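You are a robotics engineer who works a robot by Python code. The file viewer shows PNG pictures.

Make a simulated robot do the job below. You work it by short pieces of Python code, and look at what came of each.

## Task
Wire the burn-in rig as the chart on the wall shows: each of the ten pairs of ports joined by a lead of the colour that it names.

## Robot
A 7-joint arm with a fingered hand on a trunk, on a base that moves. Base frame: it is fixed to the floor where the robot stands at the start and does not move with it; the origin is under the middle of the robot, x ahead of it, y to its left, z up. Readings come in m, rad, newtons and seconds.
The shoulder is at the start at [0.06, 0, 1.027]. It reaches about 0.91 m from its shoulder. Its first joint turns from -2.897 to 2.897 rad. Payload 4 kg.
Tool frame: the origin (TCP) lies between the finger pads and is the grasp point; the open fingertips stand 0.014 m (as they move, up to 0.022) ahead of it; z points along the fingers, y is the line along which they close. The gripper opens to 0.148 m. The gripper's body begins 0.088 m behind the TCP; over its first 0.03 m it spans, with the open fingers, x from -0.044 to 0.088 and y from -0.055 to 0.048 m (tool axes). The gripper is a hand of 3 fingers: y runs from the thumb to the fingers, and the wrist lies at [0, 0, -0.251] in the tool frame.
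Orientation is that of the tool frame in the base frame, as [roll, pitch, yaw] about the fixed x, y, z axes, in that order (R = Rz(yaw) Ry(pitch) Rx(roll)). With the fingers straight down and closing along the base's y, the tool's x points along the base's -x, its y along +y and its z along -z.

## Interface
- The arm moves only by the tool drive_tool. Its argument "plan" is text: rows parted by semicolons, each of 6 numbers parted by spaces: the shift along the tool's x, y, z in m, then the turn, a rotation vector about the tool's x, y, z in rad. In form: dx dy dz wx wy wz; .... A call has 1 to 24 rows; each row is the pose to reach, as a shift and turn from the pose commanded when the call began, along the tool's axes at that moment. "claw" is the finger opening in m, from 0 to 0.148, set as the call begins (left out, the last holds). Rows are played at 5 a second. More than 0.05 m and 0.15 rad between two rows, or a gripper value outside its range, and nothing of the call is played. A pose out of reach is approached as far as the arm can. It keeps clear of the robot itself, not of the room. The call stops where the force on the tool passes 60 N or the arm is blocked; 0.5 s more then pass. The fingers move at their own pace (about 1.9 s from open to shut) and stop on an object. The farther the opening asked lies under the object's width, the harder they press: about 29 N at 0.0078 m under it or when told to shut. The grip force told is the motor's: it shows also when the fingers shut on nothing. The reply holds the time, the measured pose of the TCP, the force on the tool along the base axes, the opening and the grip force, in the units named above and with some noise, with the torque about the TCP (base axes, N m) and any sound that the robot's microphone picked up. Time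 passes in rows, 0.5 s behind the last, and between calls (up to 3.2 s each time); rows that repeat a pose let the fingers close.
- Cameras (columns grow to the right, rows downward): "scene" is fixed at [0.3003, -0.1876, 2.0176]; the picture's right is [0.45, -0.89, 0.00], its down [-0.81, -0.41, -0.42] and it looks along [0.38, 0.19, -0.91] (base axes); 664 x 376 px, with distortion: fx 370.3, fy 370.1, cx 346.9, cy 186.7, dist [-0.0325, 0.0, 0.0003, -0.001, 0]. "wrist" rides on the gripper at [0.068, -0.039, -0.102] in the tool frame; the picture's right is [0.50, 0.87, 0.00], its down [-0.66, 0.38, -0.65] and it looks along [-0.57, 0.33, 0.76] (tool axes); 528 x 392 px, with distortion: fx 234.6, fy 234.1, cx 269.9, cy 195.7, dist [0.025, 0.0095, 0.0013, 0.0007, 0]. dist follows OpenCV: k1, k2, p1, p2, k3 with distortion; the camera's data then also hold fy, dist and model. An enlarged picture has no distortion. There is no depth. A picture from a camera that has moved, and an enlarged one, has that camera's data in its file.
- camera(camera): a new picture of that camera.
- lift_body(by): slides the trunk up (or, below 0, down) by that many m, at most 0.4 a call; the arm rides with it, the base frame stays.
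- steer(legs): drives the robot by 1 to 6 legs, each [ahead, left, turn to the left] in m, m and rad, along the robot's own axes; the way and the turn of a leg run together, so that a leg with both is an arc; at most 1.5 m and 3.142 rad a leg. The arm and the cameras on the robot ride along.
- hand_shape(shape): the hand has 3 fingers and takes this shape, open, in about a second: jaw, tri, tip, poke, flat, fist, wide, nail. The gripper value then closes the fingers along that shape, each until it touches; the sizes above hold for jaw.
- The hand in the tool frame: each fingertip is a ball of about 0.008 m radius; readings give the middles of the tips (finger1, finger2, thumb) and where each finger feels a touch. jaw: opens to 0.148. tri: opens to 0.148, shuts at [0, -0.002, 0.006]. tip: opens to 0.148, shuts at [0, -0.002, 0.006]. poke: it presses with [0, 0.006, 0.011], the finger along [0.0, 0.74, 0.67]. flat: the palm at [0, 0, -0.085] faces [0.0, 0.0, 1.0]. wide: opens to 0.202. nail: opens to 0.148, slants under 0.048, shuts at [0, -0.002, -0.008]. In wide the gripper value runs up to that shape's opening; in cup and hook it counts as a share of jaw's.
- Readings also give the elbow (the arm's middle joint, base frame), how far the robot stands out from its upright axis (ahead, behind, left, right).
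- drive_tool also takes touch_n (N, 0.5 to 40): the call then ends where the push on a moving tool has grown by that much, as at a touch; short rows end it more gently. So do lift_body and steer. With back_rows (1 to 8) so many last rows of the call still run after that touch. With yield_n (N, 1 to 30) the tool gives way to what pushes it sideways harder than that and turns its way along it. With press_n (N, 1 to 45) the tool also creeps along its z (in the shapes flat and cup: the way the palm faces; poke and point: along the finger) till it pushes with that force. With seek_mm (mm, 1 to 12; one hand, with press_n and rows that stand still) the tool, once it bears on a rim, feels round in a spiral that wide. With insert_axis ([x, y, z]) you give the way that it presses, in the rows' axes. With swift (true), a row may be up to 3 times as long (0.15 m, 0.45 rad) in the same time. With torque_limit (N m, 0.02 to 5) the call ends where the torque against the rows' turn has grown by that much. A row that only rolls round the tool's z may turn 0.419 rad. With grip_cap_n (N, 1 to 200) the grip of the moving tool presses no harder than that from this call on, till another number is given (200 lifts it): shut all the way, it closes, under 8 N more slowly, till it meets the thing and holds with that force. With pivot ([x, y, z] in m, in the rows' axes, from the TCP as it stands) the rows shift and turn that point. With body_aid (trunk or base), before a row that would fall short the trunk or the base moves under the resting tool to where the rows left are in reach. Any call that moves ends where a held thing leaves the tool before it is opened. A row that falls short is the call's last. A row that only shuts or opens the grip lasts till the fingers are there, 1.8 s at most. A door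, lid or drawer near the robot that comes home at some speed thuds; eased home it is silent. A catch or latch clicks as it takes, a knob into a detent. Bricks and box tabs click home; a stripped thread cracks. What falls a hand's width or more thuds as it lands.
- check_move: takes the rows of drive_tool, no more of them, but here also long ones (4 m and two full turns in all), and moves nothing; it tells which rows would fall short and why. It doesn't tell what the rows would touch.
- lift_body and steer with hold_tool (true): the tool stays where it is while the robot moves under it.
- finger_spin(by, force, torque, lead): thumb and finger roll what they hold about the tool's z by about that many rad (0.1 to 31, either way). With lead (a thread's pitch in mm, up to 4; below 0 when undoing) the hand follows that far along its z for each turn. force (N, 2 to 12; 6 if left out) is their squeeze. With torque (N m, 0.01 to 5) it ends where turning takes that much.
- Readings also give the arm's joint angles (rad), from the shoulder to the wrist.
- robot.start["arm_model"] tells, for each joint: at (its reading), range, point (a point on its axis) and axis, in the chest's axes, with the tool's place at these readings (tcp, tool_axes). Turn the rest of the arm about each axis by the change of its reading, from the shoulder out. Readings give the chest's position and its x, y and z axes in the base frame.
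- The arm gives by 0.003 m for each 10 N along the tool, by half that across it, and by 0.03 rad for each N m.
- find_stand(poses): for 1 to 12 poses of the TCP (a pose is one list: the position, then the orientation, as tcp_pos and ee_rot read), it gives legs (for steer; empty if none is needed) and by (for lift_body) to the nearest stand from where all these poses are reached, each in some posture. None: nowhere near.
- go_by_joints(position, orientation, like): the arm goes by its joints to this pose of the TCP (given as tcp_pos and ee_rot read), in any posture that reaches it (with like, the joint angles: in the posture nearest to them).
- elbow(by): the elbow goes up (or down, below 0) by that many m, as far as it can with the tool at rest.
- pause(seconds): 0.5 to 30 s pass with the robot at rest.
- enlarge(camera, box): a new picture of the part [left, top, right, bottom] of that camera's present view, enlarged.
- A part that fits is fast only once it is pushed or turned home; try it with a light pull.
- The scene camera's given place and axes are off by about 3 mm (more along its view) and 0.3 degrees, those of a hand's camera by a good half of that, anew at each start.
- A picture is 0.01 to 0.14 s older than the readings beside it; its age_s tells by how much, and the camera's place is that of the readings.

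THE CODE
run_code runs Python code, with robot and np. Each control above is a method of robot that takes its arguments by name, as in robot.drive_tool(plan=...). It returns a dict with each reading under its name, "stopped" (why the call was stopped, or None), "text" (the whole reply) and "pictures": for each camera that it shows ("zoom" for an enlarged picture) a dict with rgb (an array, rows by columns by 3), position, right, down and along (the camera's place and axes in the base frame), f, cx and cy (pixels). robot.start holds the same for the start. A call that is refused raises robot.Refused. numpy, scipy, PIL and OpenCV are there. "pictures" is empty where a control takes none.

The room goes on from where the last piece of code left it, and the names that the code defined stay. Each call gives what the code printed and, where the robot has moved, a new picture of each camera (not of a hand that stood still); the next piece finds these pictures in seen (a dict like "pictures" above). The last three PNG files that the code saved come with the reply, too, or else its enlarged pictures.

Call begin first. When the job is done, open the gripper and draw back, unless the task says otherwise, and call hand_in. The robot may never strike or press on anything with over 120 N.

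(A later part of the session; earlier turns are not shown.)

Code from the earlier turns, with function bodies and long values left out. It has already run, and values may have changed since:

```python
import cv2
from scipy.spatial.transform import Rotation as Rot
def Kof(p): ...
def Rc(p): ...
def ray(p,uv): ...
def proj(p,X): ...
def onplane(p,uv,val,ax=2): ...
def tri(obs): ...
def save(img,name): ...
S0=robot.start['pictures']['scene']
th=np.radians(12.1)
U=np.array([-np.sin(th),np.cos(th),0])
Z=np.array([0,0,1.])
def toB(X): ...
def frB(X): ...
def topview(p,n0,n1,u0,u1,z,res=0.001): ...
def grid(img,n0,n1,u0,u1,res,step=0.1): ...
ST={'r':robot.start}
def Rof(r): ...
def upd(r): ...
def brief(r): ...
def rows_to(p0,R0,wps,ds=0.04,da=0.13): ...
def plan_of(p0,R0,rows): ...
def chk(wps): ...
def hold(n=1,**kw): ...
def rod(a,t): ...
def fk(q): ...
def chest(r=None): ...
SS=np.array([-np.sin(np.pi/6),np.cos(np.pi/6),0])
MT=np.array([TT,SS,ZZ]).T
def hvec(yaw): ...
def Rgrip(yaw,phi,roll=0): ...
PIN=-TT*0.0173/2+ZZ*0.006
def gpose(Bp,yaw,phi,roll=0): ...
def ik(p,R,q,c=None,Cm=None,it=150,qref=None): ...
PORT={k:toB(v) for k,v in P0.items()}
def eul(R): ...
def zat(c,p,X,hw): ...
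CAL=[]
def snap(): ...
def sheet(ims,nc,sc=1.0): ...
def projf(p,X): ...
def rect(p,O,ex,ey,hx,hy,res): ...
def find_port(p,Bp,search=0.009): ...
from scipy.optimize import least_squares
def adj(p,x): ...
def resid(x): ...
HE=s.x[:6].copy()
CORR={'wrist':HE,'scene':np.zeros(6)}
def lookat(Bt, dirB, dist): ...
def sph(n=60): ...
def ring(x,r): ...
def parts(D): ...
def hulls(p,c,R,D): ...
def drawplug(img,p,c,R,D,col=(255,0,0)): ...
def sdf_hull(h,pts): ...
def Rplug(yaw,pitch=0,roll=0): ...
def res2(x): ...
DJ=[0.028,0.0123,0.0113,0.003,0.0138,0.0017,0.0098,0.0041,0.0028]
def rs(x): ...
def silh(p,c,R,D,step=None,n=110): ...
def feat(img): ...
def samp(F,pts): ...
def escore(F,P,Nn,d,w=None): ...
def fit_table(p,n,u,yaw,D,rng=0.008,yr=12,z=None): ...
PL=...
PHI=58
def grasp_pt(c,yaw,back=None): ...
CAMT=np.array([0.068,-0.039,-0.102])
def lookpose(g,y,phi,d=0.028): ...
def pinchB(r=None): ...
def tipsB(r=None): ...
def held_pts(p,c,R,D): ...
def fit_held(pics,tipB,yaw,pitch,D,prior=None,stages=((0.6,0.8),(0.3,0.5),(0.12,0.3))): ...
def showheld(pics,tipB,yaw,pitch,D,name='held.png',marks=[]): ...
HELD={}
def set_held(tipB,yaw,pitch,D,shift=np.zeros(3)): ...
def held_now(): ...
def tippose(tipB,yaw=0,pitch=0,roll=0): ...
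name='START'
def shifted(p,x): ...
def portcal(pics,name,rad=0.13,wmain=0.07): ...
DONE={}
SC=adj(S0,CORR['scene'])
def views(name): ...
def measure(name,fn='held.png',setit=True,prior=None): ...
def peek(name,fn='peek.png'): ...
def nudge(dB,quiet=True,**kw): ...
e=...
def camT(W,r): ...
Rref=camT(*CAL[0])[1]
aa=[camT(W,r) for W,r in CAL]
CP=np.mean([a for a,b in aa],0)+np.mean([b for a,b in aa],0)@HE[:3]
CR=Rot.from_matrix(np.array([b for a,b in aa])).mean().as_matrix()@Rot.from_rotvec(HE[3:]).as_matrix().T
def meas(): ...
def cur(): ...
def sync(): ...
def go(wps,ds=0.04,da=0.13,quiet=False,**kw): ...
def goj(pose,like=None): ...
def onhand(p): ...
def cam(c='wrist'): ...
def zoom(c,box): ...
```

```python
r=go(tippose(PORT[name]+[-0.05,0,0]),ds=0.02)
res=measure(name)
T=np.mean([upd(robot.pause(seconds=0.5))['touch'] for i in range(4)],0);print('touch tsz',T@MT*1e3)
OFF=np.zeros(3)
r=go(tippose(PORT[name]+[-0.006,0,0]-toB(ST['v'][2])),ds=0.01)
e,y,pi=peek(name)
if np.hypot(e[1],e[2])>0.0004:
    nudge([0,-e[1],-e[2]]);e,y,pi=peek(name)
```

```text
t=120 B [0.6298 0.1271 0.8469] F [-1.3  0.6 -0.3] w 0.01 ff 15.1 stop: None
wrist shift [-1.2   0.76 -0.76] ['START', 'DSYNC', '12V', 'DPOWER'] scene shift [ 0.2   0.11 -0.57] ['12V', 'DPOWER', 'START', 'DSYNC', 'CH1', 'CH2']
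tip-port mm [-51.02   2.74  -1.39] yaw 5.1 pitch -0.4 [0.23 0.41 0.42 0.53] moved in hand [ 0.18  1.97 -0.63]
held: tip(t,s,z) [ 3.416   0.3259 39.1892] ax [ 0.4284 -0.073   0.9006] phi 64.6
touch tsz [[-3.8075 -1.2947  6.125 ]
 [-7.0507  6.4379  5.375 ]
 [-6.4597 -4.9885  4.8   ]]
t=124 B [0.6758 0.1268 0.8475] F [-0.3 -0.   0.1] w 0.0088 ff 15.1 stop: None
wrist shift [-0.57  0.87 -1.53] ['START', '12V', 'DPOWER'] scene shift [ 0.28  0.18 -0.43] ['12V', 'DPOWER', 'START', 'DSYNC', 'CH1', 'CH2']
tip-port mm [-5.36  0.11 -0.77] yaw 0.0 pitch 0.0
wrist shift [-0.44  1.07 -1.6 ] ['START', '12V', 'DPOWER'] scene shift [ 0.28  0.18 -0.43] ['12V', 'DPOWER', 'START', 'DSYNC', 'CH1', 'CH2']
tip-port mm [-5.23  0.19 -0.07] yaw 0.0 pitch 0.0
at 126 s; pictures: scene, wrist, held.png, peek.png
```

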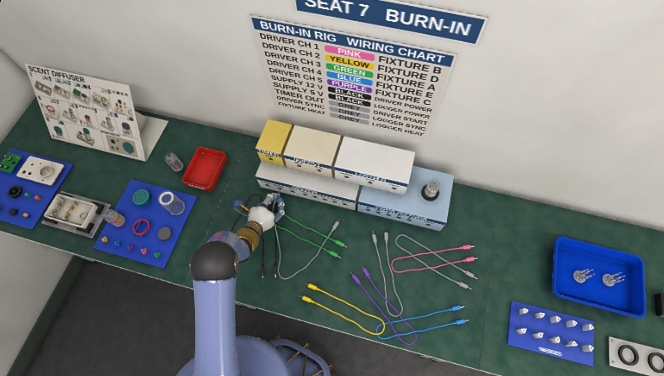

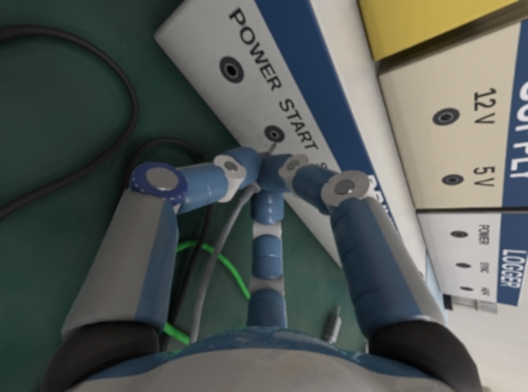

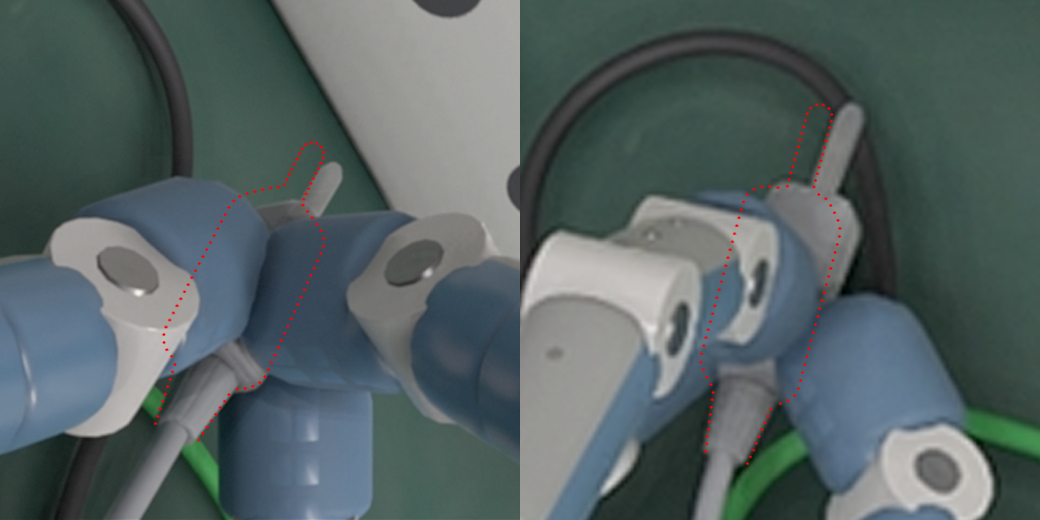

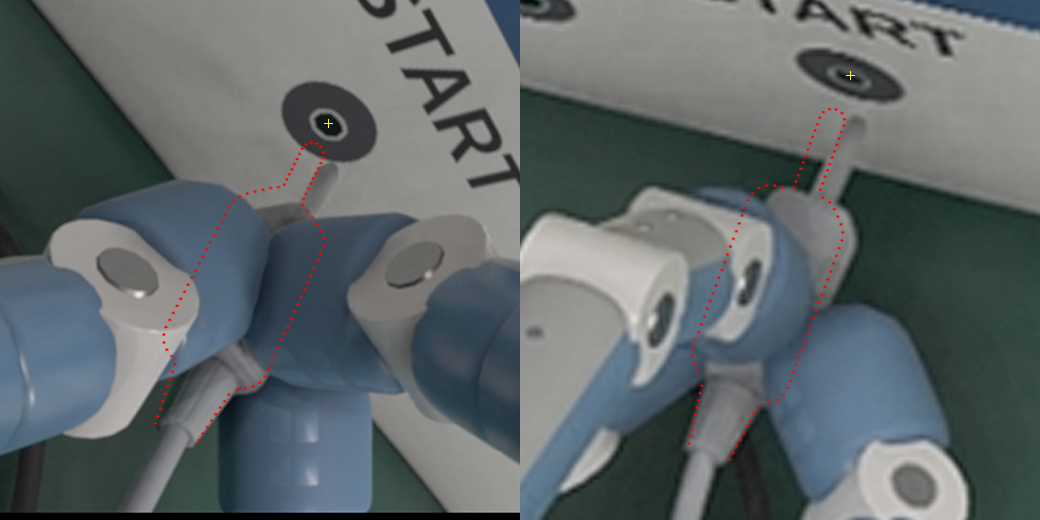

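```python
def coarse(p,tipB,yaw,pitch,D,rng=0.005,ar=12):
    R=Rplug(yaw,pitch);off=D[0]/2+D[4];X=frB(tipB);c=X-R[:,0]*off;T=c-R[:,0]*(D[0]/2+D[6])
    m=p['f']/((X-p['position'])@p['along'])*0.001
    F=cv2.GaussianBlur(feat(p['rgb']),(0,0),max(0.3*m,0.6));P,Nn,ID=held_pts(p,c,R,D)
    w=np.where(ID==1,1.0/(ID==1).sum(),0.6/max((ID==2).sum(),1));c2=projf(p,c);ends=projf(p,np.array([X,T]))
    g=np.arange(-rng*1e3,rng*1e3+1e-6,0.4)*m;G=np.stack(np.meshgrid(g,g),-1).reshape(-1,1,2);best=(-1,)
    for a in np.radians(np.arange(-ar,ar+0.1,1.5)):
        A=np.array([[np.cos(a),-np.sin(a)],[np.sin(a),np.cos(a)]]);P2=(P-c2)@A.T+c2;N2=Nn@A.T*max(0.55*m,1)
        def sm(Q): Q=Q.astype(np.float32);return cv2.remap(F,Q[...,0],Q[...,1],cv2.INTER_LINEAR,borderMode=cv2.BORDER_REPLICATE)
        sc=(np.tanh(np.linalg.norm(sm(G+P2-N2)-sm(G+P2+N2),axis=2)/0.6)*w).sum(1)-0.002*np.linalg.norm(G[:,0],axis=1)/m
        i=sc.argmax()
        if sc[i]>best[0]: best=(sc[i],(ends-c2)@A.T+c2+G[i,0])
    return best
def fit_held2(pics,tipB,yaw,pitch,D,rng=0.005,ar=12):
    cs=[coarse(p,tipB,yaw,pitch,D,rng,ar) for p in pics];Lt=D[0]+D[4]+D[6]
    def rr(x):
        X=frB(x[:3]/1e3);T=X-Rplug(x[3],x[4])[:,0]*Lt;out=[]
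        for p,(sc,e) in zip(pics,cs):
            m=p['f']/((X-p['position'])@p['along'])*0.001;d=(projf(p,np.array([X,T]))-e)/m
            a=(e[1]-e[0])/np.linalg.norm(e[1]-e[0]);b=np.array([-a[1],a[0]])
            out+=[d[0]@b,d[1]@b,0.5*d[0]@a,0.2*d[1]@a]
        return np.r_[out,0.02*(x-x0)]
    x0=np.r_[np.array(tipB)*1e3,yaw,pitch];x=least_squares(rr,x0).x
    return fit_held(pics,x[:3]/1e3,x[3],x[4],D,None,((0.3,0.5),(0.12,0.3)))
def measure(name,fn='held.png',setit=True,rng=0.005,ar=12):
    zp,zq,xw=views(name);tb,y,pi=held_now();D=HELD['D']
    res=fit_held2([zp,zq],tb+toB(xw),y,pi,D,rng,ar)
    print('tip-port mm',np.round((res[0]-PORT[name])*1e3,2),'yaw %.1f pitch %.1f'%res[1:3],res[3],'moved in hand',np.round((res[0]-tb-toB(xw))*1e3,2))
    showheld([zp,zq],*res[:3],D,fn,[PORT[name]])
    if setit: set_held(*res[:3],D,xw)
    return res
r=go(tippose(PORT[name]+[-0.05,0,0]),ds=0.02)
res=measure(name)
assert res[3][0]>0.55 and res[3][2]>0.55
r=go(tippose(PORT[name]+[-0.006,0,0]-toB(ST['v'][2])),ds=0.01)
e,y,pi=peek(name)
if np.hypot(e[1],e[2])>0.0004:
    nudge([0,-e[1],-e[2]]);e,y,pi=peek(name)
```

```text
t=127 B [0.6315 0.1281 0.8489] F [-0.3  0.4  0.8] w 0.0104 ff 15.2 stop: None
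wrist shift [-0.21  0.87 -1.21] ['START', 'DSYNC', '12V', 'DPOWER'] scene shift [ 0.2   0.11 -0.58] ['12V', 'DPOWER', 'START', 'DSYNC', 'CH1', 'CH2']
tip-port mm [-50.18  -3.19  -0.65] yaw -4.6 pitch 0.7 [0.71 0.45 0.86 0.52] moved in hand [ 0.03 -4.06  0.56]
held: tip(t,s,z) [ 4.0655  4.3748 39.2443] ax [0.4398 0.0068 0.8981] phi 63.9
t=129 B [0.674  0.1283 0.8484] F [-0.3  0.6 -0.1] w 0.0101 ff 14.8 stop: None
wrist shift [-1.48  0.55 -1.06] ['START', '12V', 'DPOWER'] scene shift [ 0.28  0.18 -0.43] ['12V', 'DPOWER', 'START', 'DSYNC', 'CH1', 'CH2']
tip-port mm [-7.27 -0.32  0.15] yaw 0.0 pitch -0.0
at 130 s; pictures: scene, wrist, held.png, peek.png
```

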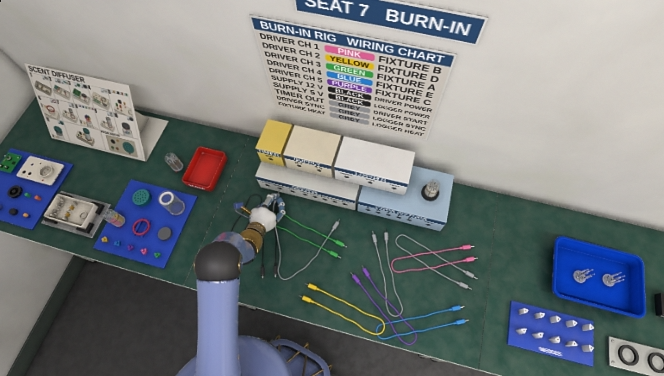

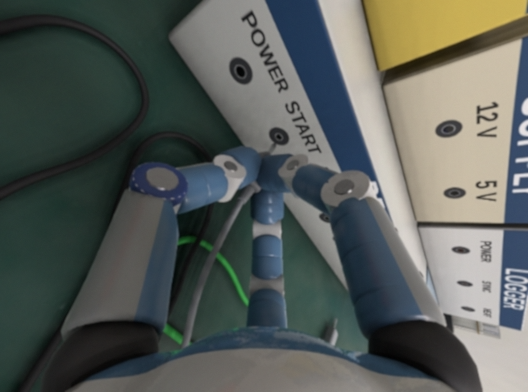

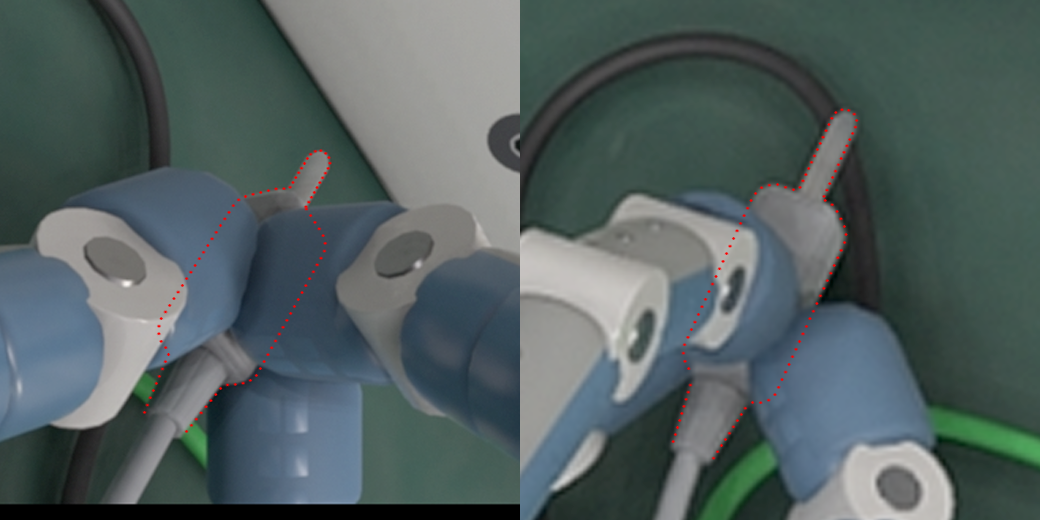

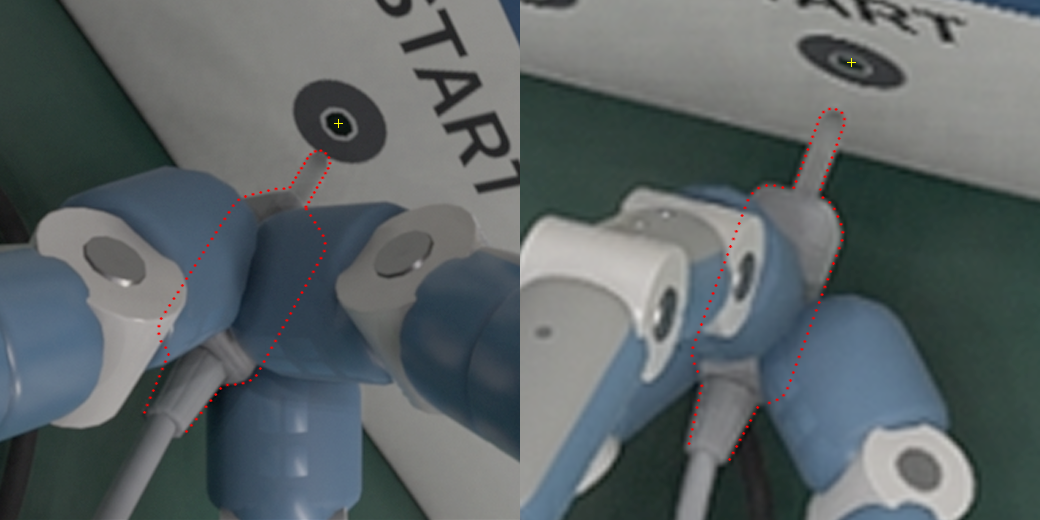

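```python
nudge([0.003,0.0003,0])
def mf(n=3):
    r=hold(n);return toB(np.array(r['mean force'])),r
for i in range(10):
    r=nudge([0.002,0,0],ds=0.001)
    f,r=mf()
    print(i,np.round((held_now()[0]+toB(ST['v'][2])-PORT[name])*1e3,1),np.round(f,1),r['wrist_torque'],r['finger_force'],[l for l in r['text'].split('\n') if 'sound' in l or 'heard' in l])
    if f[0]<-5: break
e,y,pi=peek(name)
print(r['text'])
```

```text
0 [-2.3 -0.   0.2] [-0.3 -0.3 -0. ] [0.02, 0.0, -0.03] 15.1 []
1 [-0.3 -0.   0.2] [-0.1  0.  -0. ] [-0.03, -0.01, -0.01] 15.4 []
2 [ 1.7 -0.   0.2] [-0.4  0.1 -0.3] [0.03, -0.01, 0.0] 15.0 []
3 [ 3.7 -0.   0.2] [-2.4  0.   0.2] [-0.01, 0.03, 0.01] 15.0 []
4 [ 5.7 -0.   0.2] [-3.4 -0.3  0.4] [0.0, -0.02, 0.0] 14.8 []
5 [ 7.7 -0.   0.2] [-3.3 -0.3  0.6] [-0.03, 0.0, -0.01] 14.8 []
6 [ 9.7 -0.   0.2] [-5.5 -0.3  0.5] [-0.02, 0.08, 0.01] 14.7 []
wrist shift [-2.57  0.54 -0.99] ['12V', 'DPOWER', 'CH1'] scene shift [ 0.39  0.09 -0.35] ['12V', 'OUT', 'DPOWER', 'START', 'DSYNC', 'CH1', 'CH2']
tip-port mm [ 8.65 -0.02  0.22] yaw 0.0 pitch -0.0
time: 145.9
tcp_pos: [0.6468, 0.2703, 0.8484]
ee_rot: [2.346, -0.892, 1.14]
contact_force: [-5.3, -0.8, 0.5]
mean force: [-5.33, -1.47, 0.5]
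wrist_torque: [-0.02, 0.08, 0.01]
width: 0.0107
finger_force: 14.7
shape: tri
fingertips: [[0.0024, -0.0002, 0.002], [-0.0121, 0.0062, 0.0043], [-0.0001, -0.0116, 0.0051]]
touch: [[-0.0029, -0.0028, 0.0047], [-0.0095, 0.0016, 0.0052], [-0.003, -0.008, 0.0046]]
joint angles: [-0.433, 1.035, 0.131, 1.84, 0.387, -0.897, 0.82]
elbow: [0.3393, 0.1332, 1.2622]
joints allow a turn about the tool's z of: [3.665, -6.283]
trunk travel left (down, up): [-0.552, 0.038]
robot x, y, heading: [0.0025, -0.0014, 0.005]
stands out: [0.665, 0.285, 0.346, 0.261]
chest position: [-0.0005, -0.0002, 1.1179]
chest axes: [[1.0, 0.0, 0.0004], [0.0, 1.0, 0.0], [-0.0004, 0.0, 1.0]]
at 146 s; pictures: scene, wrist, peek.png
```

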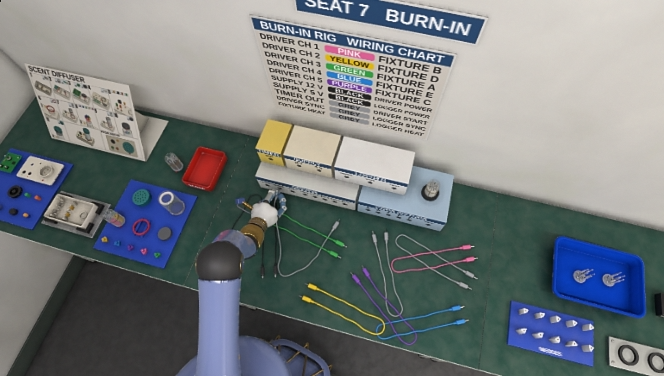

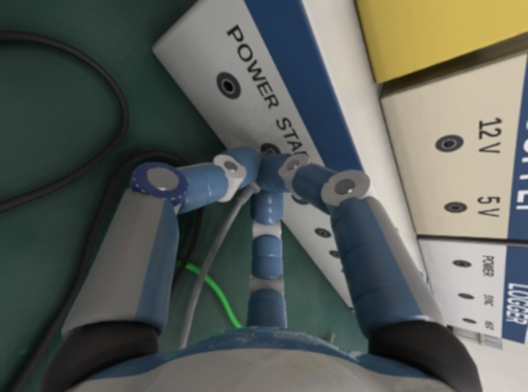

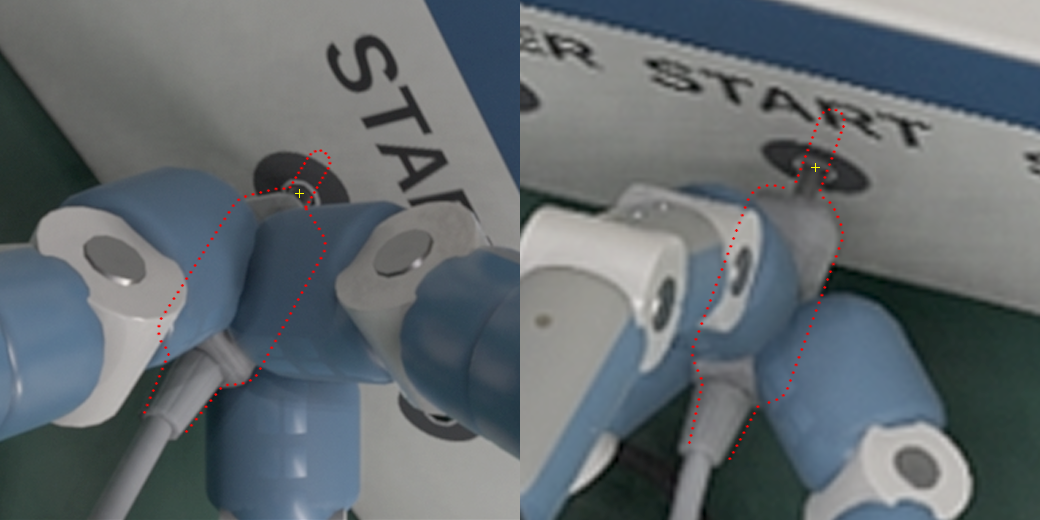

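```python
KNOWN={'time','tcp_pos','ee_rot','contact_force','mean force','wrist_torque','width','finger_force','shape','fingertips','touch','joint angles','elbow',"joints allow a turn about the tool's z of",'trunk travel left (down, up)','robot x, y, heading','stands out','chest position','chest axes'}
def extra(r): return [l for l in r['text'].split('\n') if l.split(':')[0] not in KNOWN]
x0=toB(ST['v'][2])+[0.001,0,0]
for i in range(12):
    r1=nudge([0.001,0,0],ds=0.001)
    f,r=mf()
    print(i,np.round((held_now()[0]+x0-PORT[name])*1e3,1),np.round(f,1),r['wrist_torque'],r['finger_force'],extra(r1),extra(r))
    if f[0]<-11: break
e,y,pi=peek(name)
print(r['text'])
```

```text
!! off the commanded pose by [-0.0049  0.0006 -0.001 ] 0.0025714151673277485
0 [10.6 -0.   0.2] [-5.4  0.2  0.5] [0.0, 0.02, 0.02] 14.8 [] []
1 [11.6 -0.   0.2] [-7.3 -0.3  0.7] [0.0, 0.07, -0.03] 15.3 [] []
!! off the commanded pose by [-0.0049  0.0017  0.0004] 0.004577007811943635
2 [12.6 -0.   0.2] [-8.5 -0.4  0.9] [-0.01, 0.03, 0.0] 15.4 [] []
!! off the commanded pose by [-0.0055  0.0014  0.0004] 0.004577007811943635
3 [13.6 -0.   0.2] [-9.3 -0.1  1.1] [-0.04, 0.07, -0.03] 15.0 [] []
!! off the commanded pose by [-0.0053  0.0011  0.0004] 0.004577007811943635
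4 [14.6 -0.   0.2] [-11.1  -0.    1.4] [-0.02, 0.08, 0.0] 14.7 [] []
wrist shift [-4.33  0.42 -0.83] ['12V', 'DPOWER'] scene shift [ 0.45  0.01 -0.45] ['12V', 'OUT', 'DPOWER', 'START', 'DSYNC', 'CH1', 'CH2']
tip-port mm [11.88 -0.15  0.38] yaw 0.0 pitch -0.0
time: 155.4
tcp_pos: [0.6502, 0.2717, 0.8498]
ee_rot: [2.348, -0.895, 1.138]
contact_force: [-10.6, -2.2, 1.0]
mean force: [-10.8, -2.35, 1.44]
wrist_torque: [-0.02, 0.08, 0.0]
width: 0.0095
finger_force: 14.7
shape: tri
fingertips: [[0.0012, -0.0001, 0.0029], [-0.0119, 0.0059, 0.0048], [-0.0001, -0.0116, 0.0051]]
touch: [[-0.0043, -0.0031, 0.0055], [-0.0096, 0.0023, 0.005], [-0.0033, -0.0086, 0.0045]]
joint angles: [-0.431, 1.037, 0.131, 1.831, 0.387, -0.887, 0.817]
elbow: [0.3376, 0.1326, 1.2585]
joints allow a turn about the tool's z of: [3.665, -6.283]
trunk travel left (down, up): [-0.552, 0.038]
robot x, y, heading: [0.0025, -0.0014, 0.005]
stands out: [0.667, 0.285, 0.347, 0.261]
chest position: [-0.0012, 0.0011, 1.1171]
chest axes: [[1.0, 0.0, 0.0009], [0.0, 1.0, 0.0001], [-0.0009, -0.0001, 1.0]]
at 156 s; pictures: scene, wrist, peek.png
```

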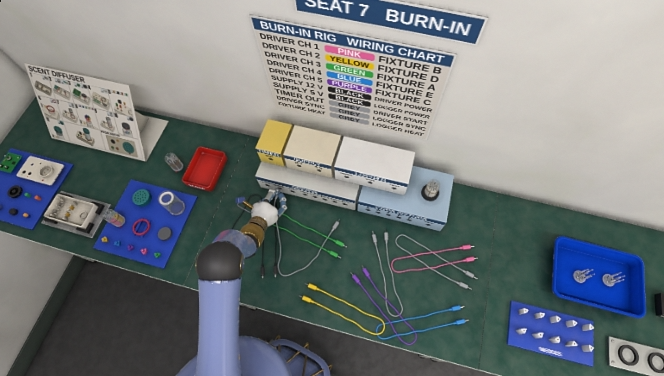

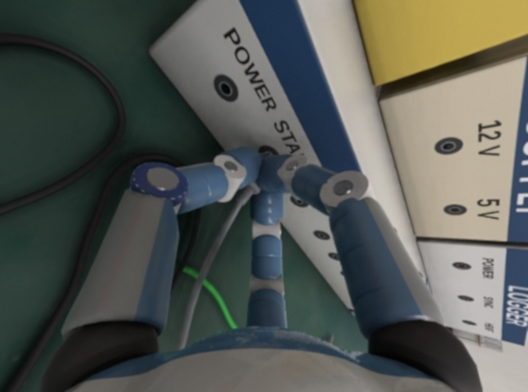

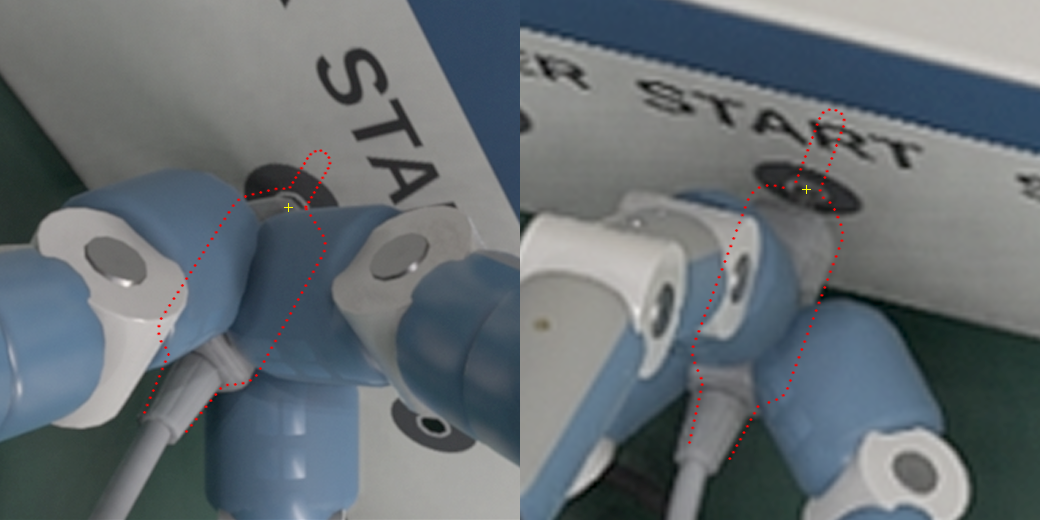

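```python
def go(wps,ds=0.04,da=0.13,quiet=False,tol=0.005,**kw):
    p0,R0=cur()
    if isinstance(wps,tuple): wps=[wps]
    rows=rows_to(p0,R0,wps,ds,da)
    while rows:
        part,rows=rows[:24],rows[24:]
        r=upd(robot.drive_tool(plan=plan_of(p0,R0,part),**kw))
        if extra(r): print('>>',extra(r))
        if r['stopped']:
            ST['cmd']=(meas()[0],part[-1][1] if np.linalg.norm(Rot.from_matrix(part[-1][1].T@R0).as_rotvec())<1e-3 else meas()[1]);break
        p0,R0=part[-1];ST['cmd']=(p0,R0)
    if not r['stopped']:
        pm,Rm=meas();e=np.linalg.norm(pm-p0);a=np.linalg.norm(Rot.from_matrix(Rm.T@R0).as_rotvec())
        if e>tol or a>0.03: print('!! off the commanded pose by',toB(pm-p0),a)
    if not quiet: brief(r)
    return r
for i in range(8):
    r1=nudge([0.001,0,0],ds=0.001,tol=0.02)
    f,r=mf()
    print(i,np.round((held_now()[0]+x0-PORT[name])*1e3,1),np.round(f,1),r['wrist_torque'],r['finger_force'],extra(r1),extra(r))
    if f[0]<-17 or extra(r1) or extra(r): break
e,y,pi=peek(name)
print(r['text'])
```

```text
0 [15.6 -0.   0.2] [-12.1  -0.5   1.3] [-0.02, 0.1, -0.01] 15.0 [] []
>> ['heard: snap']
1 [16.6 -0.   0.2] [-8.9 -0.2  0.8] [0.0, 0.04, 0.03] 15.2 ['heard: snap'] []
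wrist shift [-4.    0.6  -0.63] ['DSYNC', '12V', 'DPOWER'] scene shift [0.01 0.21 0.14] ['12V', 'OUT', 'DPOWER', 'DSYNC', 'CH1', 'CH2']
tip-port mm [14.21  0.03  0.58] yaw 0.0 pitch -0.0
time: 159.5
tcp_pos: [0.6527, 0.2719, 0.8488]
ee_rot: [2.348, -0.891, 1.138]
contact_force: [-9.6, -1.5, 0.5]
mean force: [-8.68, -2.1, 0.8]
wrist_torque: [0.0, 0.04, 0.03]
width: 0.0097
finger_force: 15.2
shape: tri
fingertips: [[0.0011, 0.0001, 0.0029], [-0.0119, 0.0059, 0.0048], [-0.0001, -0.0116, 0.0051]]
touch: [[-0.0043, -0.0018, 0.0054], [-0.0087, 0.0021, 0.0054], [-0.0031, -0.0082, 0.0045]]
joint angles: [-0.431, 1.038, 0.129, 1.82, 0.389, -0.88, 0.813]
elbow: [0.3384, 0.1343, 1.2559]
joints allow a turn about the tool's z of: [3.665, -6.283]
trunk travel left (down, up): [-0.552, 0.038]
robot x, y, heading: [0.0025, -0.0014, 0.005]
stands out: [0.67, 0.285, 0.348, 0.261]
chest position: [-0.001, 0.0011, 1.1171]
chest axes: [[1.0, 0.0, 0.0007], [0.0, 1.0, 0.0001], [-0.0007, -0.0001, 1.0]]
at 160 s; pictures: scene, wrist, peek.png
```

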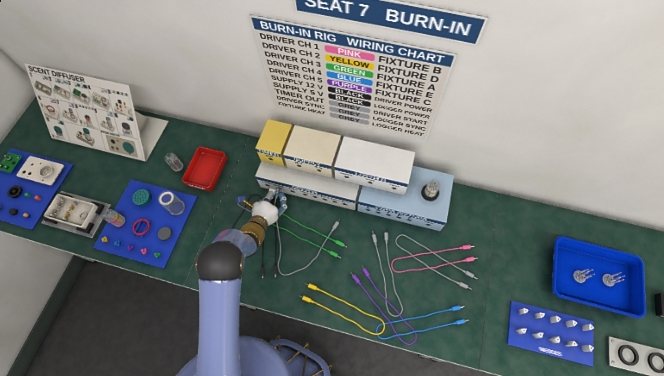

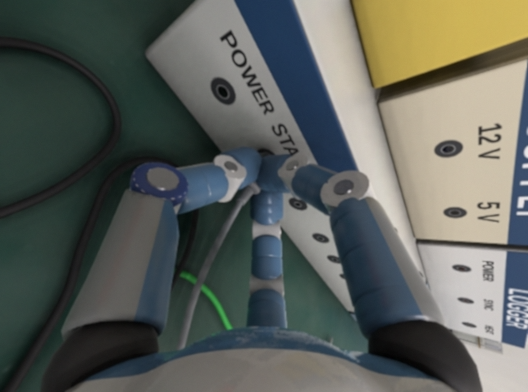

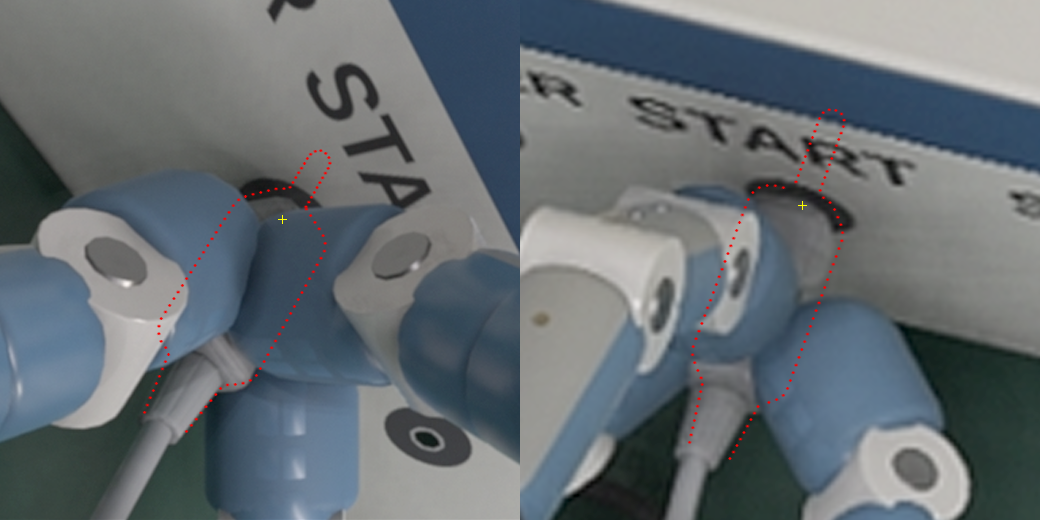

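```python
r1=nudge([0.0015,0,0],ds=0.001,tol=0.02);f,r=mf();print(f)
r1=nudge([-0.004,0,0],ds=0.001,tol=0.02);f,r=mf();print(f)
r=hold(1,claw=0.018);print(r['text'])
f,r=mf();print(f,r['fingertips'],r.get('touch'),r['width'])
r=nudge([-0.004,0,0.015],ds=0.003,quiet=False)
r=nudge([-0.03,0.015,0.02],ds=0.01,quiet=False,claw=0.04)
r=upd(robot.pause(seconds=0.5))
W=cam();zp=zat('wrist',W,frB(PORT[name]-[0.014,0,0]),70);zq=zat('scene',SC,frB(PORT[name]),55)
showheld([zp,zq],PORT[name]+[DJ[4],0,0],0,0,DJ,'in.png')
```

```text
[-9.6811 -1.2689  1.01  ]
[-3.4301 -1.1158  0.38  ]
time: 165.6
tcp_pos: [0.6536, 0.2726, 0.8483]
ee_rot: [2.343, -0.896, 1.141]
contact_force: [0.1, 1.0, -0.2]
mean force: [-1.34, -0.8, 0.48]
wrist_torque: [0.02, -0.03, -0.01]
width: 0.0182
finger_force: 0.1
shape: tri
fingertips: [[0.0047, 0.0021, 0.0029], [-0.0149, 0.0092, 0.0053], [0.0001, -0.0147, 0.0046]]
joint angles: [-0.431, 1.042, 0.129, 1.815, 0.389, -0.885, 0.813]
elbow: [0.3379, 0.1339, 1.2561]
joints allow a turn about the tool's z of: [3.665, -6.283]
trunk travel left (down, up): [-0.552, 0.038]
robot x, y, heading: [0.0025, -0.0014, 0.005]
stands out: [0.672, 0.285, 0.348, 0.261]
chest position: [0.0015, 0.0002, 1.1181]
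chest axes: [[1.0, 0.0, -0.0001], [0.0, 1.0, -0.0001], [0.0001, 0.0001, 1.0]]
[0.183  0.1858 0.07  ] [[0.0047, 0.0021, 0.0029], [-0.0149, 0.0092, 0.0053], [0.0005, -0.0139, 0.004]] None 0.0173
t=168 B [0.6928 0.1279 0.8644] F [ 0.7 -0.7  0.5] w 0.0175 ff 0.1 stop: None
t=169 B [0.6619 0.1429 0.8839] F [ 0.6 -0.  -0.3] w 0.0406 ff 0.0 stop: None
at 170 s; pictures: scene, wrist, in.png
```

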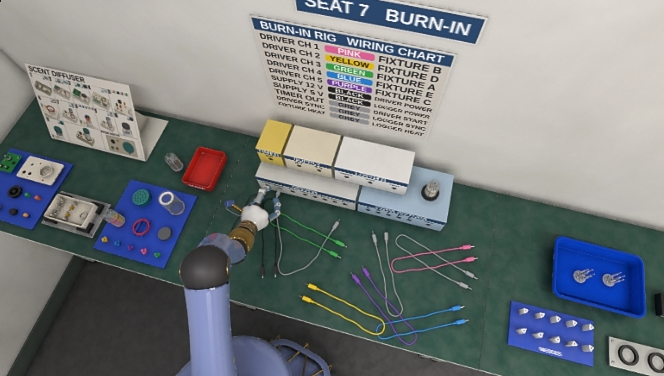

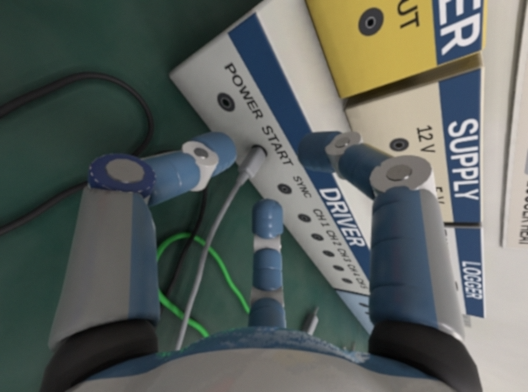

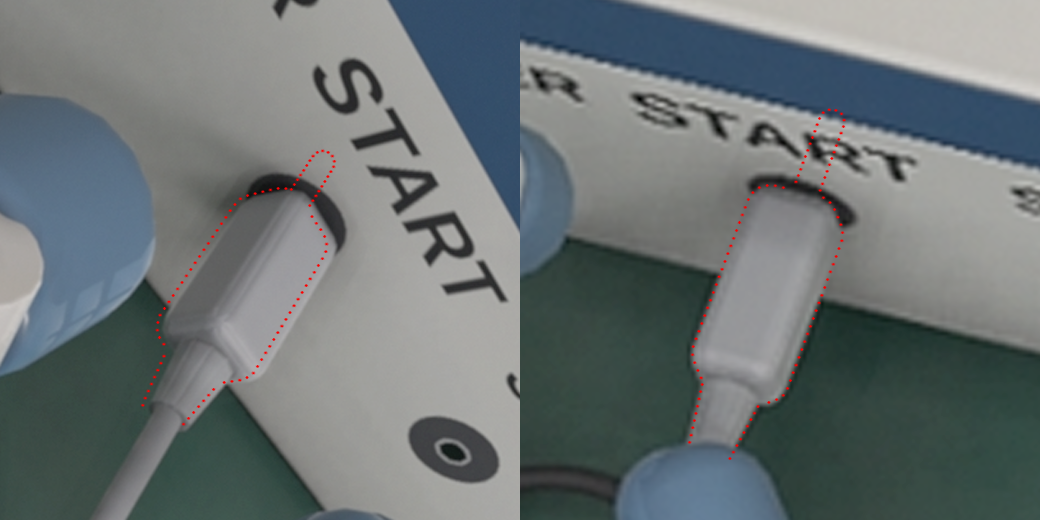

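```python
DONE['START']='g1a'
r=go(gpose([0.60,0.10,0.98],0,50))
def stand(u=0,n=0,hd=None,z=None):
    c,Cm=chest()
    if hd is not None: Cm=rod(Z,th+np.radians(hd))
    return frB([n,u,c[2] if z is None else z]),Cm
rng=np.random.default_rng(0)
def iks(pose,c=None,Cm=None,k=8):
    out=[]
    for i in range(k):
        q0=np.array([rng.uniform(-1,1),0.7,rng.uniform(-0.5,0.5),1.7,rng.uniform(-2,2),rng.uniform(-1.5,1.5),rng.uniform(-2.5,2.5)])
        q,e=ik(*pose,q0,c,Cm,it=70)
        if e<1e-4 and not any(np.abs(q-o).max()<0.5 for o in out): out.append(q)
    return out
for k,(n,u,y) in PL.items():
    if k in('g1a',) or k[-1] in '2b' and k!='g1b': continue
    g=grasp_pt([n,u,0.809],y);print(k,np.round([n,u,y],3))
    for q in iks(gpose(g,y,PHI)): print('    ',np.round(q,2))
```

```text
t=171 B [0.601  0.1008 0.9896] F [ 0.8 -0.2  0.5] w 0.0408 ff 0.1 stop: None
gr1 [   0.587   -0.128 -103.06 ]
     [-0.29  1.34  0.18  1.04  2.06 -1.49  0.39]
     [-0.9   1.76 -1.34  1.04  0.56  1.29  2.79]
     [-0.24  1.35  0.28  1.04 -1.16  1.54 -2.73]
g1b [  0.645  -0.097 -17.519]
     [ 0.11  1.03  0.3   2.02  0.31 -0.97  0.72]
     [-0.14  1.    0.03  2.02 -2.86  0.9  -2.16]
g2a [ 0.633 -0.238 26.767]
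     [ 0.96  1.29  0.67  1.54  1.    0.44 -1.35]
     [ 0.37  1.15 -0.18  1.54 -1.39 -1.03  1.62]
     [ 0.78  1.19  0.39  1.54 -1.8  -0.63  1.64]
     [ 0.46  1.14 -0.06  1.54  1.67  0.94 -1.53]
g3a [   0.592   -0.567 -107.017]
pk1 [  0.681  -0.546 -68.988]
     [ 0.13  1.67 -0.89  0.52 -0.09  0.41  2.34]
     [ 0.34  1.57  0.03  0.52  1.78 -0.57 -0.41]
bl1 [  0.475  -0.539 -65.031]
     [ 0.43  1.09 -0.19  1.71  0.42 -0.63  1.06]
     [ 1.4   1.66  1.19  1.71 -2.83  1.14  2.79]
     [ 0.54  1.08 -0.05  1.71 -2.68  0.67 -2.23]
     [ 0.11  1.22 -0.62  1.71  0.2  -0.52  1.66]
pu1 [ 0.514 -0.237 45.167]
     [ 1.4   1.54  1.06  1.6  -0.27  0.7  -0.67]
     [ 1.46  1.68  1.21  1.6   2.57 -0.76  2.69]
     [ 0.56  1.13 -0.17  1.6   1.34  1.23 -1.66]
     [ 0.75  1.12  0.07  1.6  -1.98 -1.07  1.54]
ye1 [ 0.425 -0.082 81.43 ]
     [ 1.35  1.66  1.17  1.79  2.52 -1.03  2.5 ]
     [ 0.53  1.06  0.04  1.79  0.85  1.16 -1.8 ]
     [ 1.18  1.37  0.88  1.79 -0.13  0.9  -1.03]
     [ 0.26  1.09 -0.29  1.79 -2.05 -1.37  1.19]
k1a [  0.437   0.26  171.743]
k2a [   0.435    0.093 -161.286]
     [-0.51  1.42 -0.02  0.84 -0.01  1.89 -2.13]
     [-0.22  1.53  0.73  0.84  2.53 -1.99  1.33]
     [-0.8   1.55 -0.8   0.84 -2.53 -1.99  0.67]
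at 171 s; pictures: scene, wrist
```

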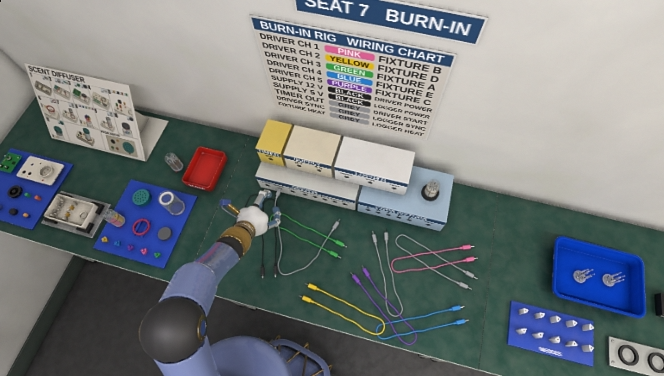

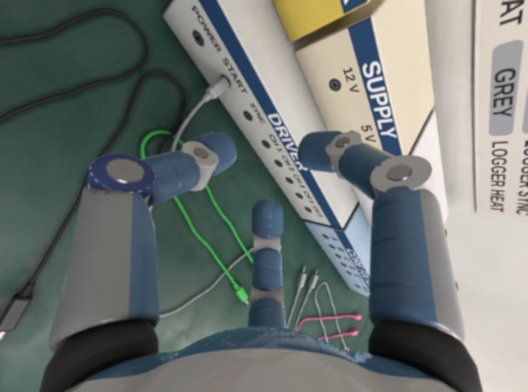

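```python
BOXES=[([0.7175,-0.46,0.8],[0.93,0.21,0.886]),([0.7775,-0.315,0.88],[0.93,0.205,0.977]),([0.78,-0.46,0.88],[0.87,-0.36,0.98]),([0.95,-2,0],[1.2,2,2]),([0.315,-2,0.74],[1.0,2,0.801]),([0.3,0.36,0.8],[1.0,2,0.87]),([0.3,-2,0.8],[1.0,-0.70,0.87])]
def boxd(P):
    P=np.atleast_2d(P);return np.min([np.linalg.norm(np.maximum(np.maximum(np.array(a)-P,P-np.array(b)),0),axis=1) for a,b in BOXES],0)
def clear(q,c=None,Cm=None):
    if c is None:c,Cm=chest()
    p,R,pts,axs=fk(q);p=c+Cm@p;R=Cm@R;pts=c+pts@Cm.T
    d={}
    d['wrist']=boxd(toB(pts[5]))[0]-0.06
    d['fore']=(boxd(toB(np.linspace(pts[3],pts[5],6)))-0.06).min()
    d['palm']=(boxd(toB(np.array([p-R[:,2]*a for a in(0.11,0.15,0.19)])))-0.05).min()
    d['cam']=boxd(toB(p+R@(CAMT*1.1)))[0]-0.03
    return {k:round(float(v),3) for k,v in d.items()}
def qnow(): return np.array(ST['r']['joint angles'])
n,u,y=PL['k2a'];g=grasp_pt([n,u,0.809],y)
qg=ik(*gpose(g,y,PHI),[-0.51,1.42,-0.02,0.84,-0.01,1.89,-2.13])[0];print(qg,clear(qg))
for ph in (50,58):
  for dz in (0,0.03,0.1,0.2):
    q,e=ik(*gpose(g+[0,0,dz],y,ph),qg);print(ph,dz,np.round(q,2),round(e,4))
```

```text
[-0.4698  1.4227  0.0778  0.8433 -0.0934  1.8905 -2.0884] {'wrist': 0.04, 'fore': 0.04, 'palm': 0.027, 'cam': 0.085}
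50 0 [-0.43  1.28  0.14  1.08 -0.14  1.67 -2.05] 0.0
50 0.03 [-0.43  1.21  0.14  1.12 -0.13  1.7  -2.05] 0.0
50 0.1 [-0.43  1.06  0.13  1.18 -0.11  1.78 -2.06] 0.0
50 0.2 [-0.45  0.9   0.09  1.16 -0.07  1.96 -2.09] 0.0
58 0 [-0.47  1.42  0.08  0.84 -0.09  1.89 -2.09] 0.0
58 0.03 [-0.47  1.34  0.08  0.91 -0.09  1.9  -2.09] 0.0
58 0.1 [-0.47  1.19  0.07  1.01 -0.08  1.97 -2.09] 0.0
58 0.2 [-0.5   1.02  0.01  1.01 -0.04  2.01 -2.13] 0.0458
at 171 s; pictures: none, as the robot has not moved
```

```python
r=go(gpose([0.50,0.09,1.05],0,25))
pose=gpose(g+[0.02,0,0.2],y,30);q,e=ik(*pose,qg);print(q,e,qnow())
r=goj(pose,q)
wp=[gpose(g+[0,0,0.08],y,52),lookpose(g,y,52)]
chk(wp)
r=go(wp,claw=0.034,ds=0.03,da=0.1);print(qnow(),clear(qnow()))
r=upd(robot.pause(seconds=0.5))
W=cam();zp=zat('wrist',W,frB([n,u,0.806]),60)
c,yy,sc=fit_table(zp,n,u,y,DJ,0.005,4);print(c,yy,sc)
save(np.hstack([(255*(zp['rgb']/255.)**0.6).astype(np.uint8),drawplug(zp['rgb'],zp,frB(c),Rplug(yy),DJ)]),'fit.png')
```

```text
t=172 B [0.5038 0.088  1.0582] F [-1.7 -0.6  0.3] w 0.0407 ff 0.1 stop: None
[-0.3568  0.6705  0.1958  1.4109 -0.1183  1.5968 -2.0598] 2.1757883248822123e-07 [-0.152  0.11   0.367  2.103  2.826 -0.532 -1.56 ]
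t=176 B [0.4557 0.0948 1.0193] F [-0.5  0.  -0.4] w 0.0407 ff 0.0 stop: None
[-0.354  0.67   0.206  1.414 -0.12   1.592 -2.053]
every row is in reach
fingertips at the last pose, as now bent (base frame): [[0.402, 0.164, 0.859], [0.412, 0.198, 0.826], [0.437, 0.156, 0.826]]
t=178 B [0.4484 0.0825 0.8405] F [-0.1  0.4 -0.2] w 0.0332 ff 0.0 stop: None
[-0.393  1.281  0.175  1.023 -0.178  1.765 -2.053] {'wrist': 0.075, 'fore': 0.075, 'palm': 0.056, 'cam': 0.111}
[0.4325 0.0987 0.8062] -160.30475074466418 0.5289430022239685
at 178 s; pictures: scene, wrist, fit.png
```

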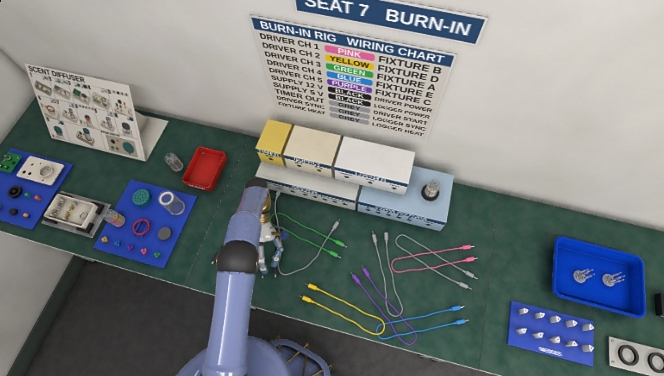

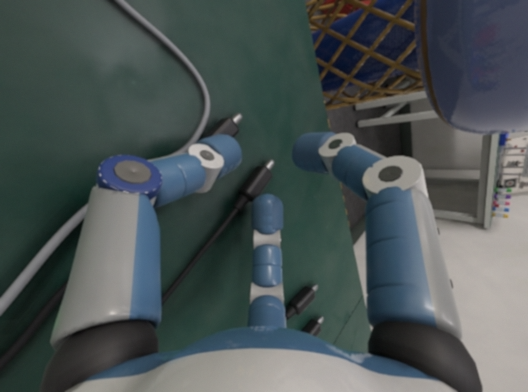

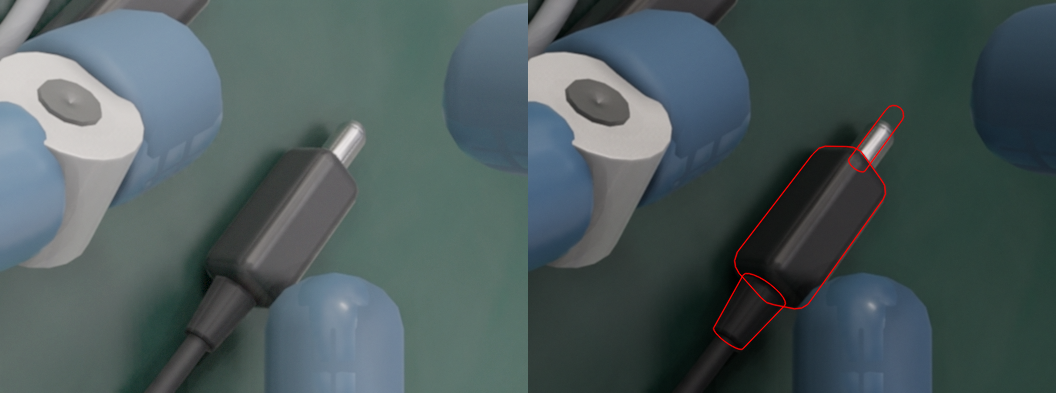

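```python
CP=CP-SS*0.0033
for k in PORT: PORT[k]=PORT[k]+[0,0.0033,0]
CORR['scene']=CORR['scene']+np.r_[Rc(S0)@(U*0.0033),0,0,0];SC=adj(S0,CORR['scene'])
for k in PL: PL[k]=(PL[k][0],PL[k][1]+0.0033,PL[k][2])
W=cam();zp=zat('wrist',W,frB([n,u,0.806]),60)
F=cv2.GaussianBlur(feat(zp['rgb']),(0,0),1.0)
n,u,y=PL['k2a']
DK=list(DJ);DK[4]=0.0095;DK[5]=0.0025
c,yy,sc=fit_table(zp,n,u,y,DK,0.005,4);print(c,yy,sc,(n,u,y))
def f(x):
    D=list(DK);D[4]=x[0]/1e3;D[5]=x[1]/1e3;P,Nn,ID=silh(zp,frB(c),Rplug(yy),D);return -escore(F,P[ID==1],Nn[ID==1],2.0)
best=min((f((a,b)),a,b) for a in np.arange(8,12,0.25) for b in np.arange(2,3.2,0.125));print(best)
DK[4],DK[5]=best[1]/1e3,best[2]/1e3
save(drawplug(zp['rgb'],zp,frB(c),Rplug(yy),DK),'fit0.png')
def look_plug(key,D,rng=0.005,yr=4,fn='fit.png'):
    n,u,y=PL[key];upd(robot.pause(seconds=0.5))
    W=cam();zp=zat('wrist',W,frB([n,u,0.806]),70)
    c,yy,sc=fit_table(zp,n,u,y,D,rng,yr);print('plug',key,c,round(yy,1),'score %.2f'%sc,'vs map',np.round((c[:2]-[n,u])*1e3,1),round(yy-y,1))
    if fn: save(drawplug((255*(zp['rgb']/255.)**0.75).astype(np.uint8),zp,frB(c),Rplug(yy),D),fn)
    return c,yy,sc
def descend(c,yy,phi,op=0.022,roll=0):
    g=grasp_pt([c[0],c[1],0.8095],yy)
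    r=go(gpose(g+[0,0,0.016],yy,phi,roll),claw=op,ds=0.015,quiet=True)
    r=hold(2)
    r=go(gpose(g+[0,0,0.004],yy,phi,roll),ds=0.004,quiet=True,touch_n=4)
    f0,r=mf(2)
    for dz in np.arange(0.003,-0.0045,-0.001):
        if f0[2]>1.5: break
        r=go(gpose(g+[0,0,dz],yy,phi,roll),quiet=True);f0,r=mf(2)
    print('down at pinch z %.4f'%toB(cur()[0]+cur()[1]@PIN)[2],'F',np.round(f0,1),'touch',r.get('touch'))
    return g,r
def close(cap=18):
    p,R=cur()
    r=go([(p-Z*0.0007,R),(p-Z*0.0014,R),(p-Z*0.0014,R)],claw=0.0,grip_cap_n=cap,quiet=True)
    r=hold(4);r=hold(3)
    print('closed: w',r['width'],'ff',r['finger_force'],'F',np.round(toB(r['mean force']),1),'tips tsz',np.round(np.array(r['fingertips'])@MT*1e3,1).tolist(),'touch',[None if t is None else np.round(np.array(t)@MT*1e3,1).tolist() for t in r.get('touch',[])])
    return r
def guess_held(c,yy,D):
    set_held(np.array(c)+toB(hvec(yy))*(D[0]/2+D[4])+[0,0,0.001],yy,-2,D)
g,r=descend(c,yy,52)
W=cam();zp=zat('wrist',W,frB(c),70);save(drawplug(zp['rgb'],zp,frB(c),Rplug(yy),DK),'fit2.png')
```

```text
[0.4334 0.0958 0.8062] -161.032969610407 0.601531982421875 (np.float64(0.43463201275085955), np.float64(0.09591646979488697), np.float64(-161.28577878779888))
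(np.float32(-0.67739695), np.float64(9.5), np.float64(2.375))
down at pinch z 0.8085 F [ 0.  -1.   3.8] touch [None, None, [-0.0042, -0.0203, 0.0153]]
at 187 s; pictures: scene, wrist, fit0.png, fit2.png
```

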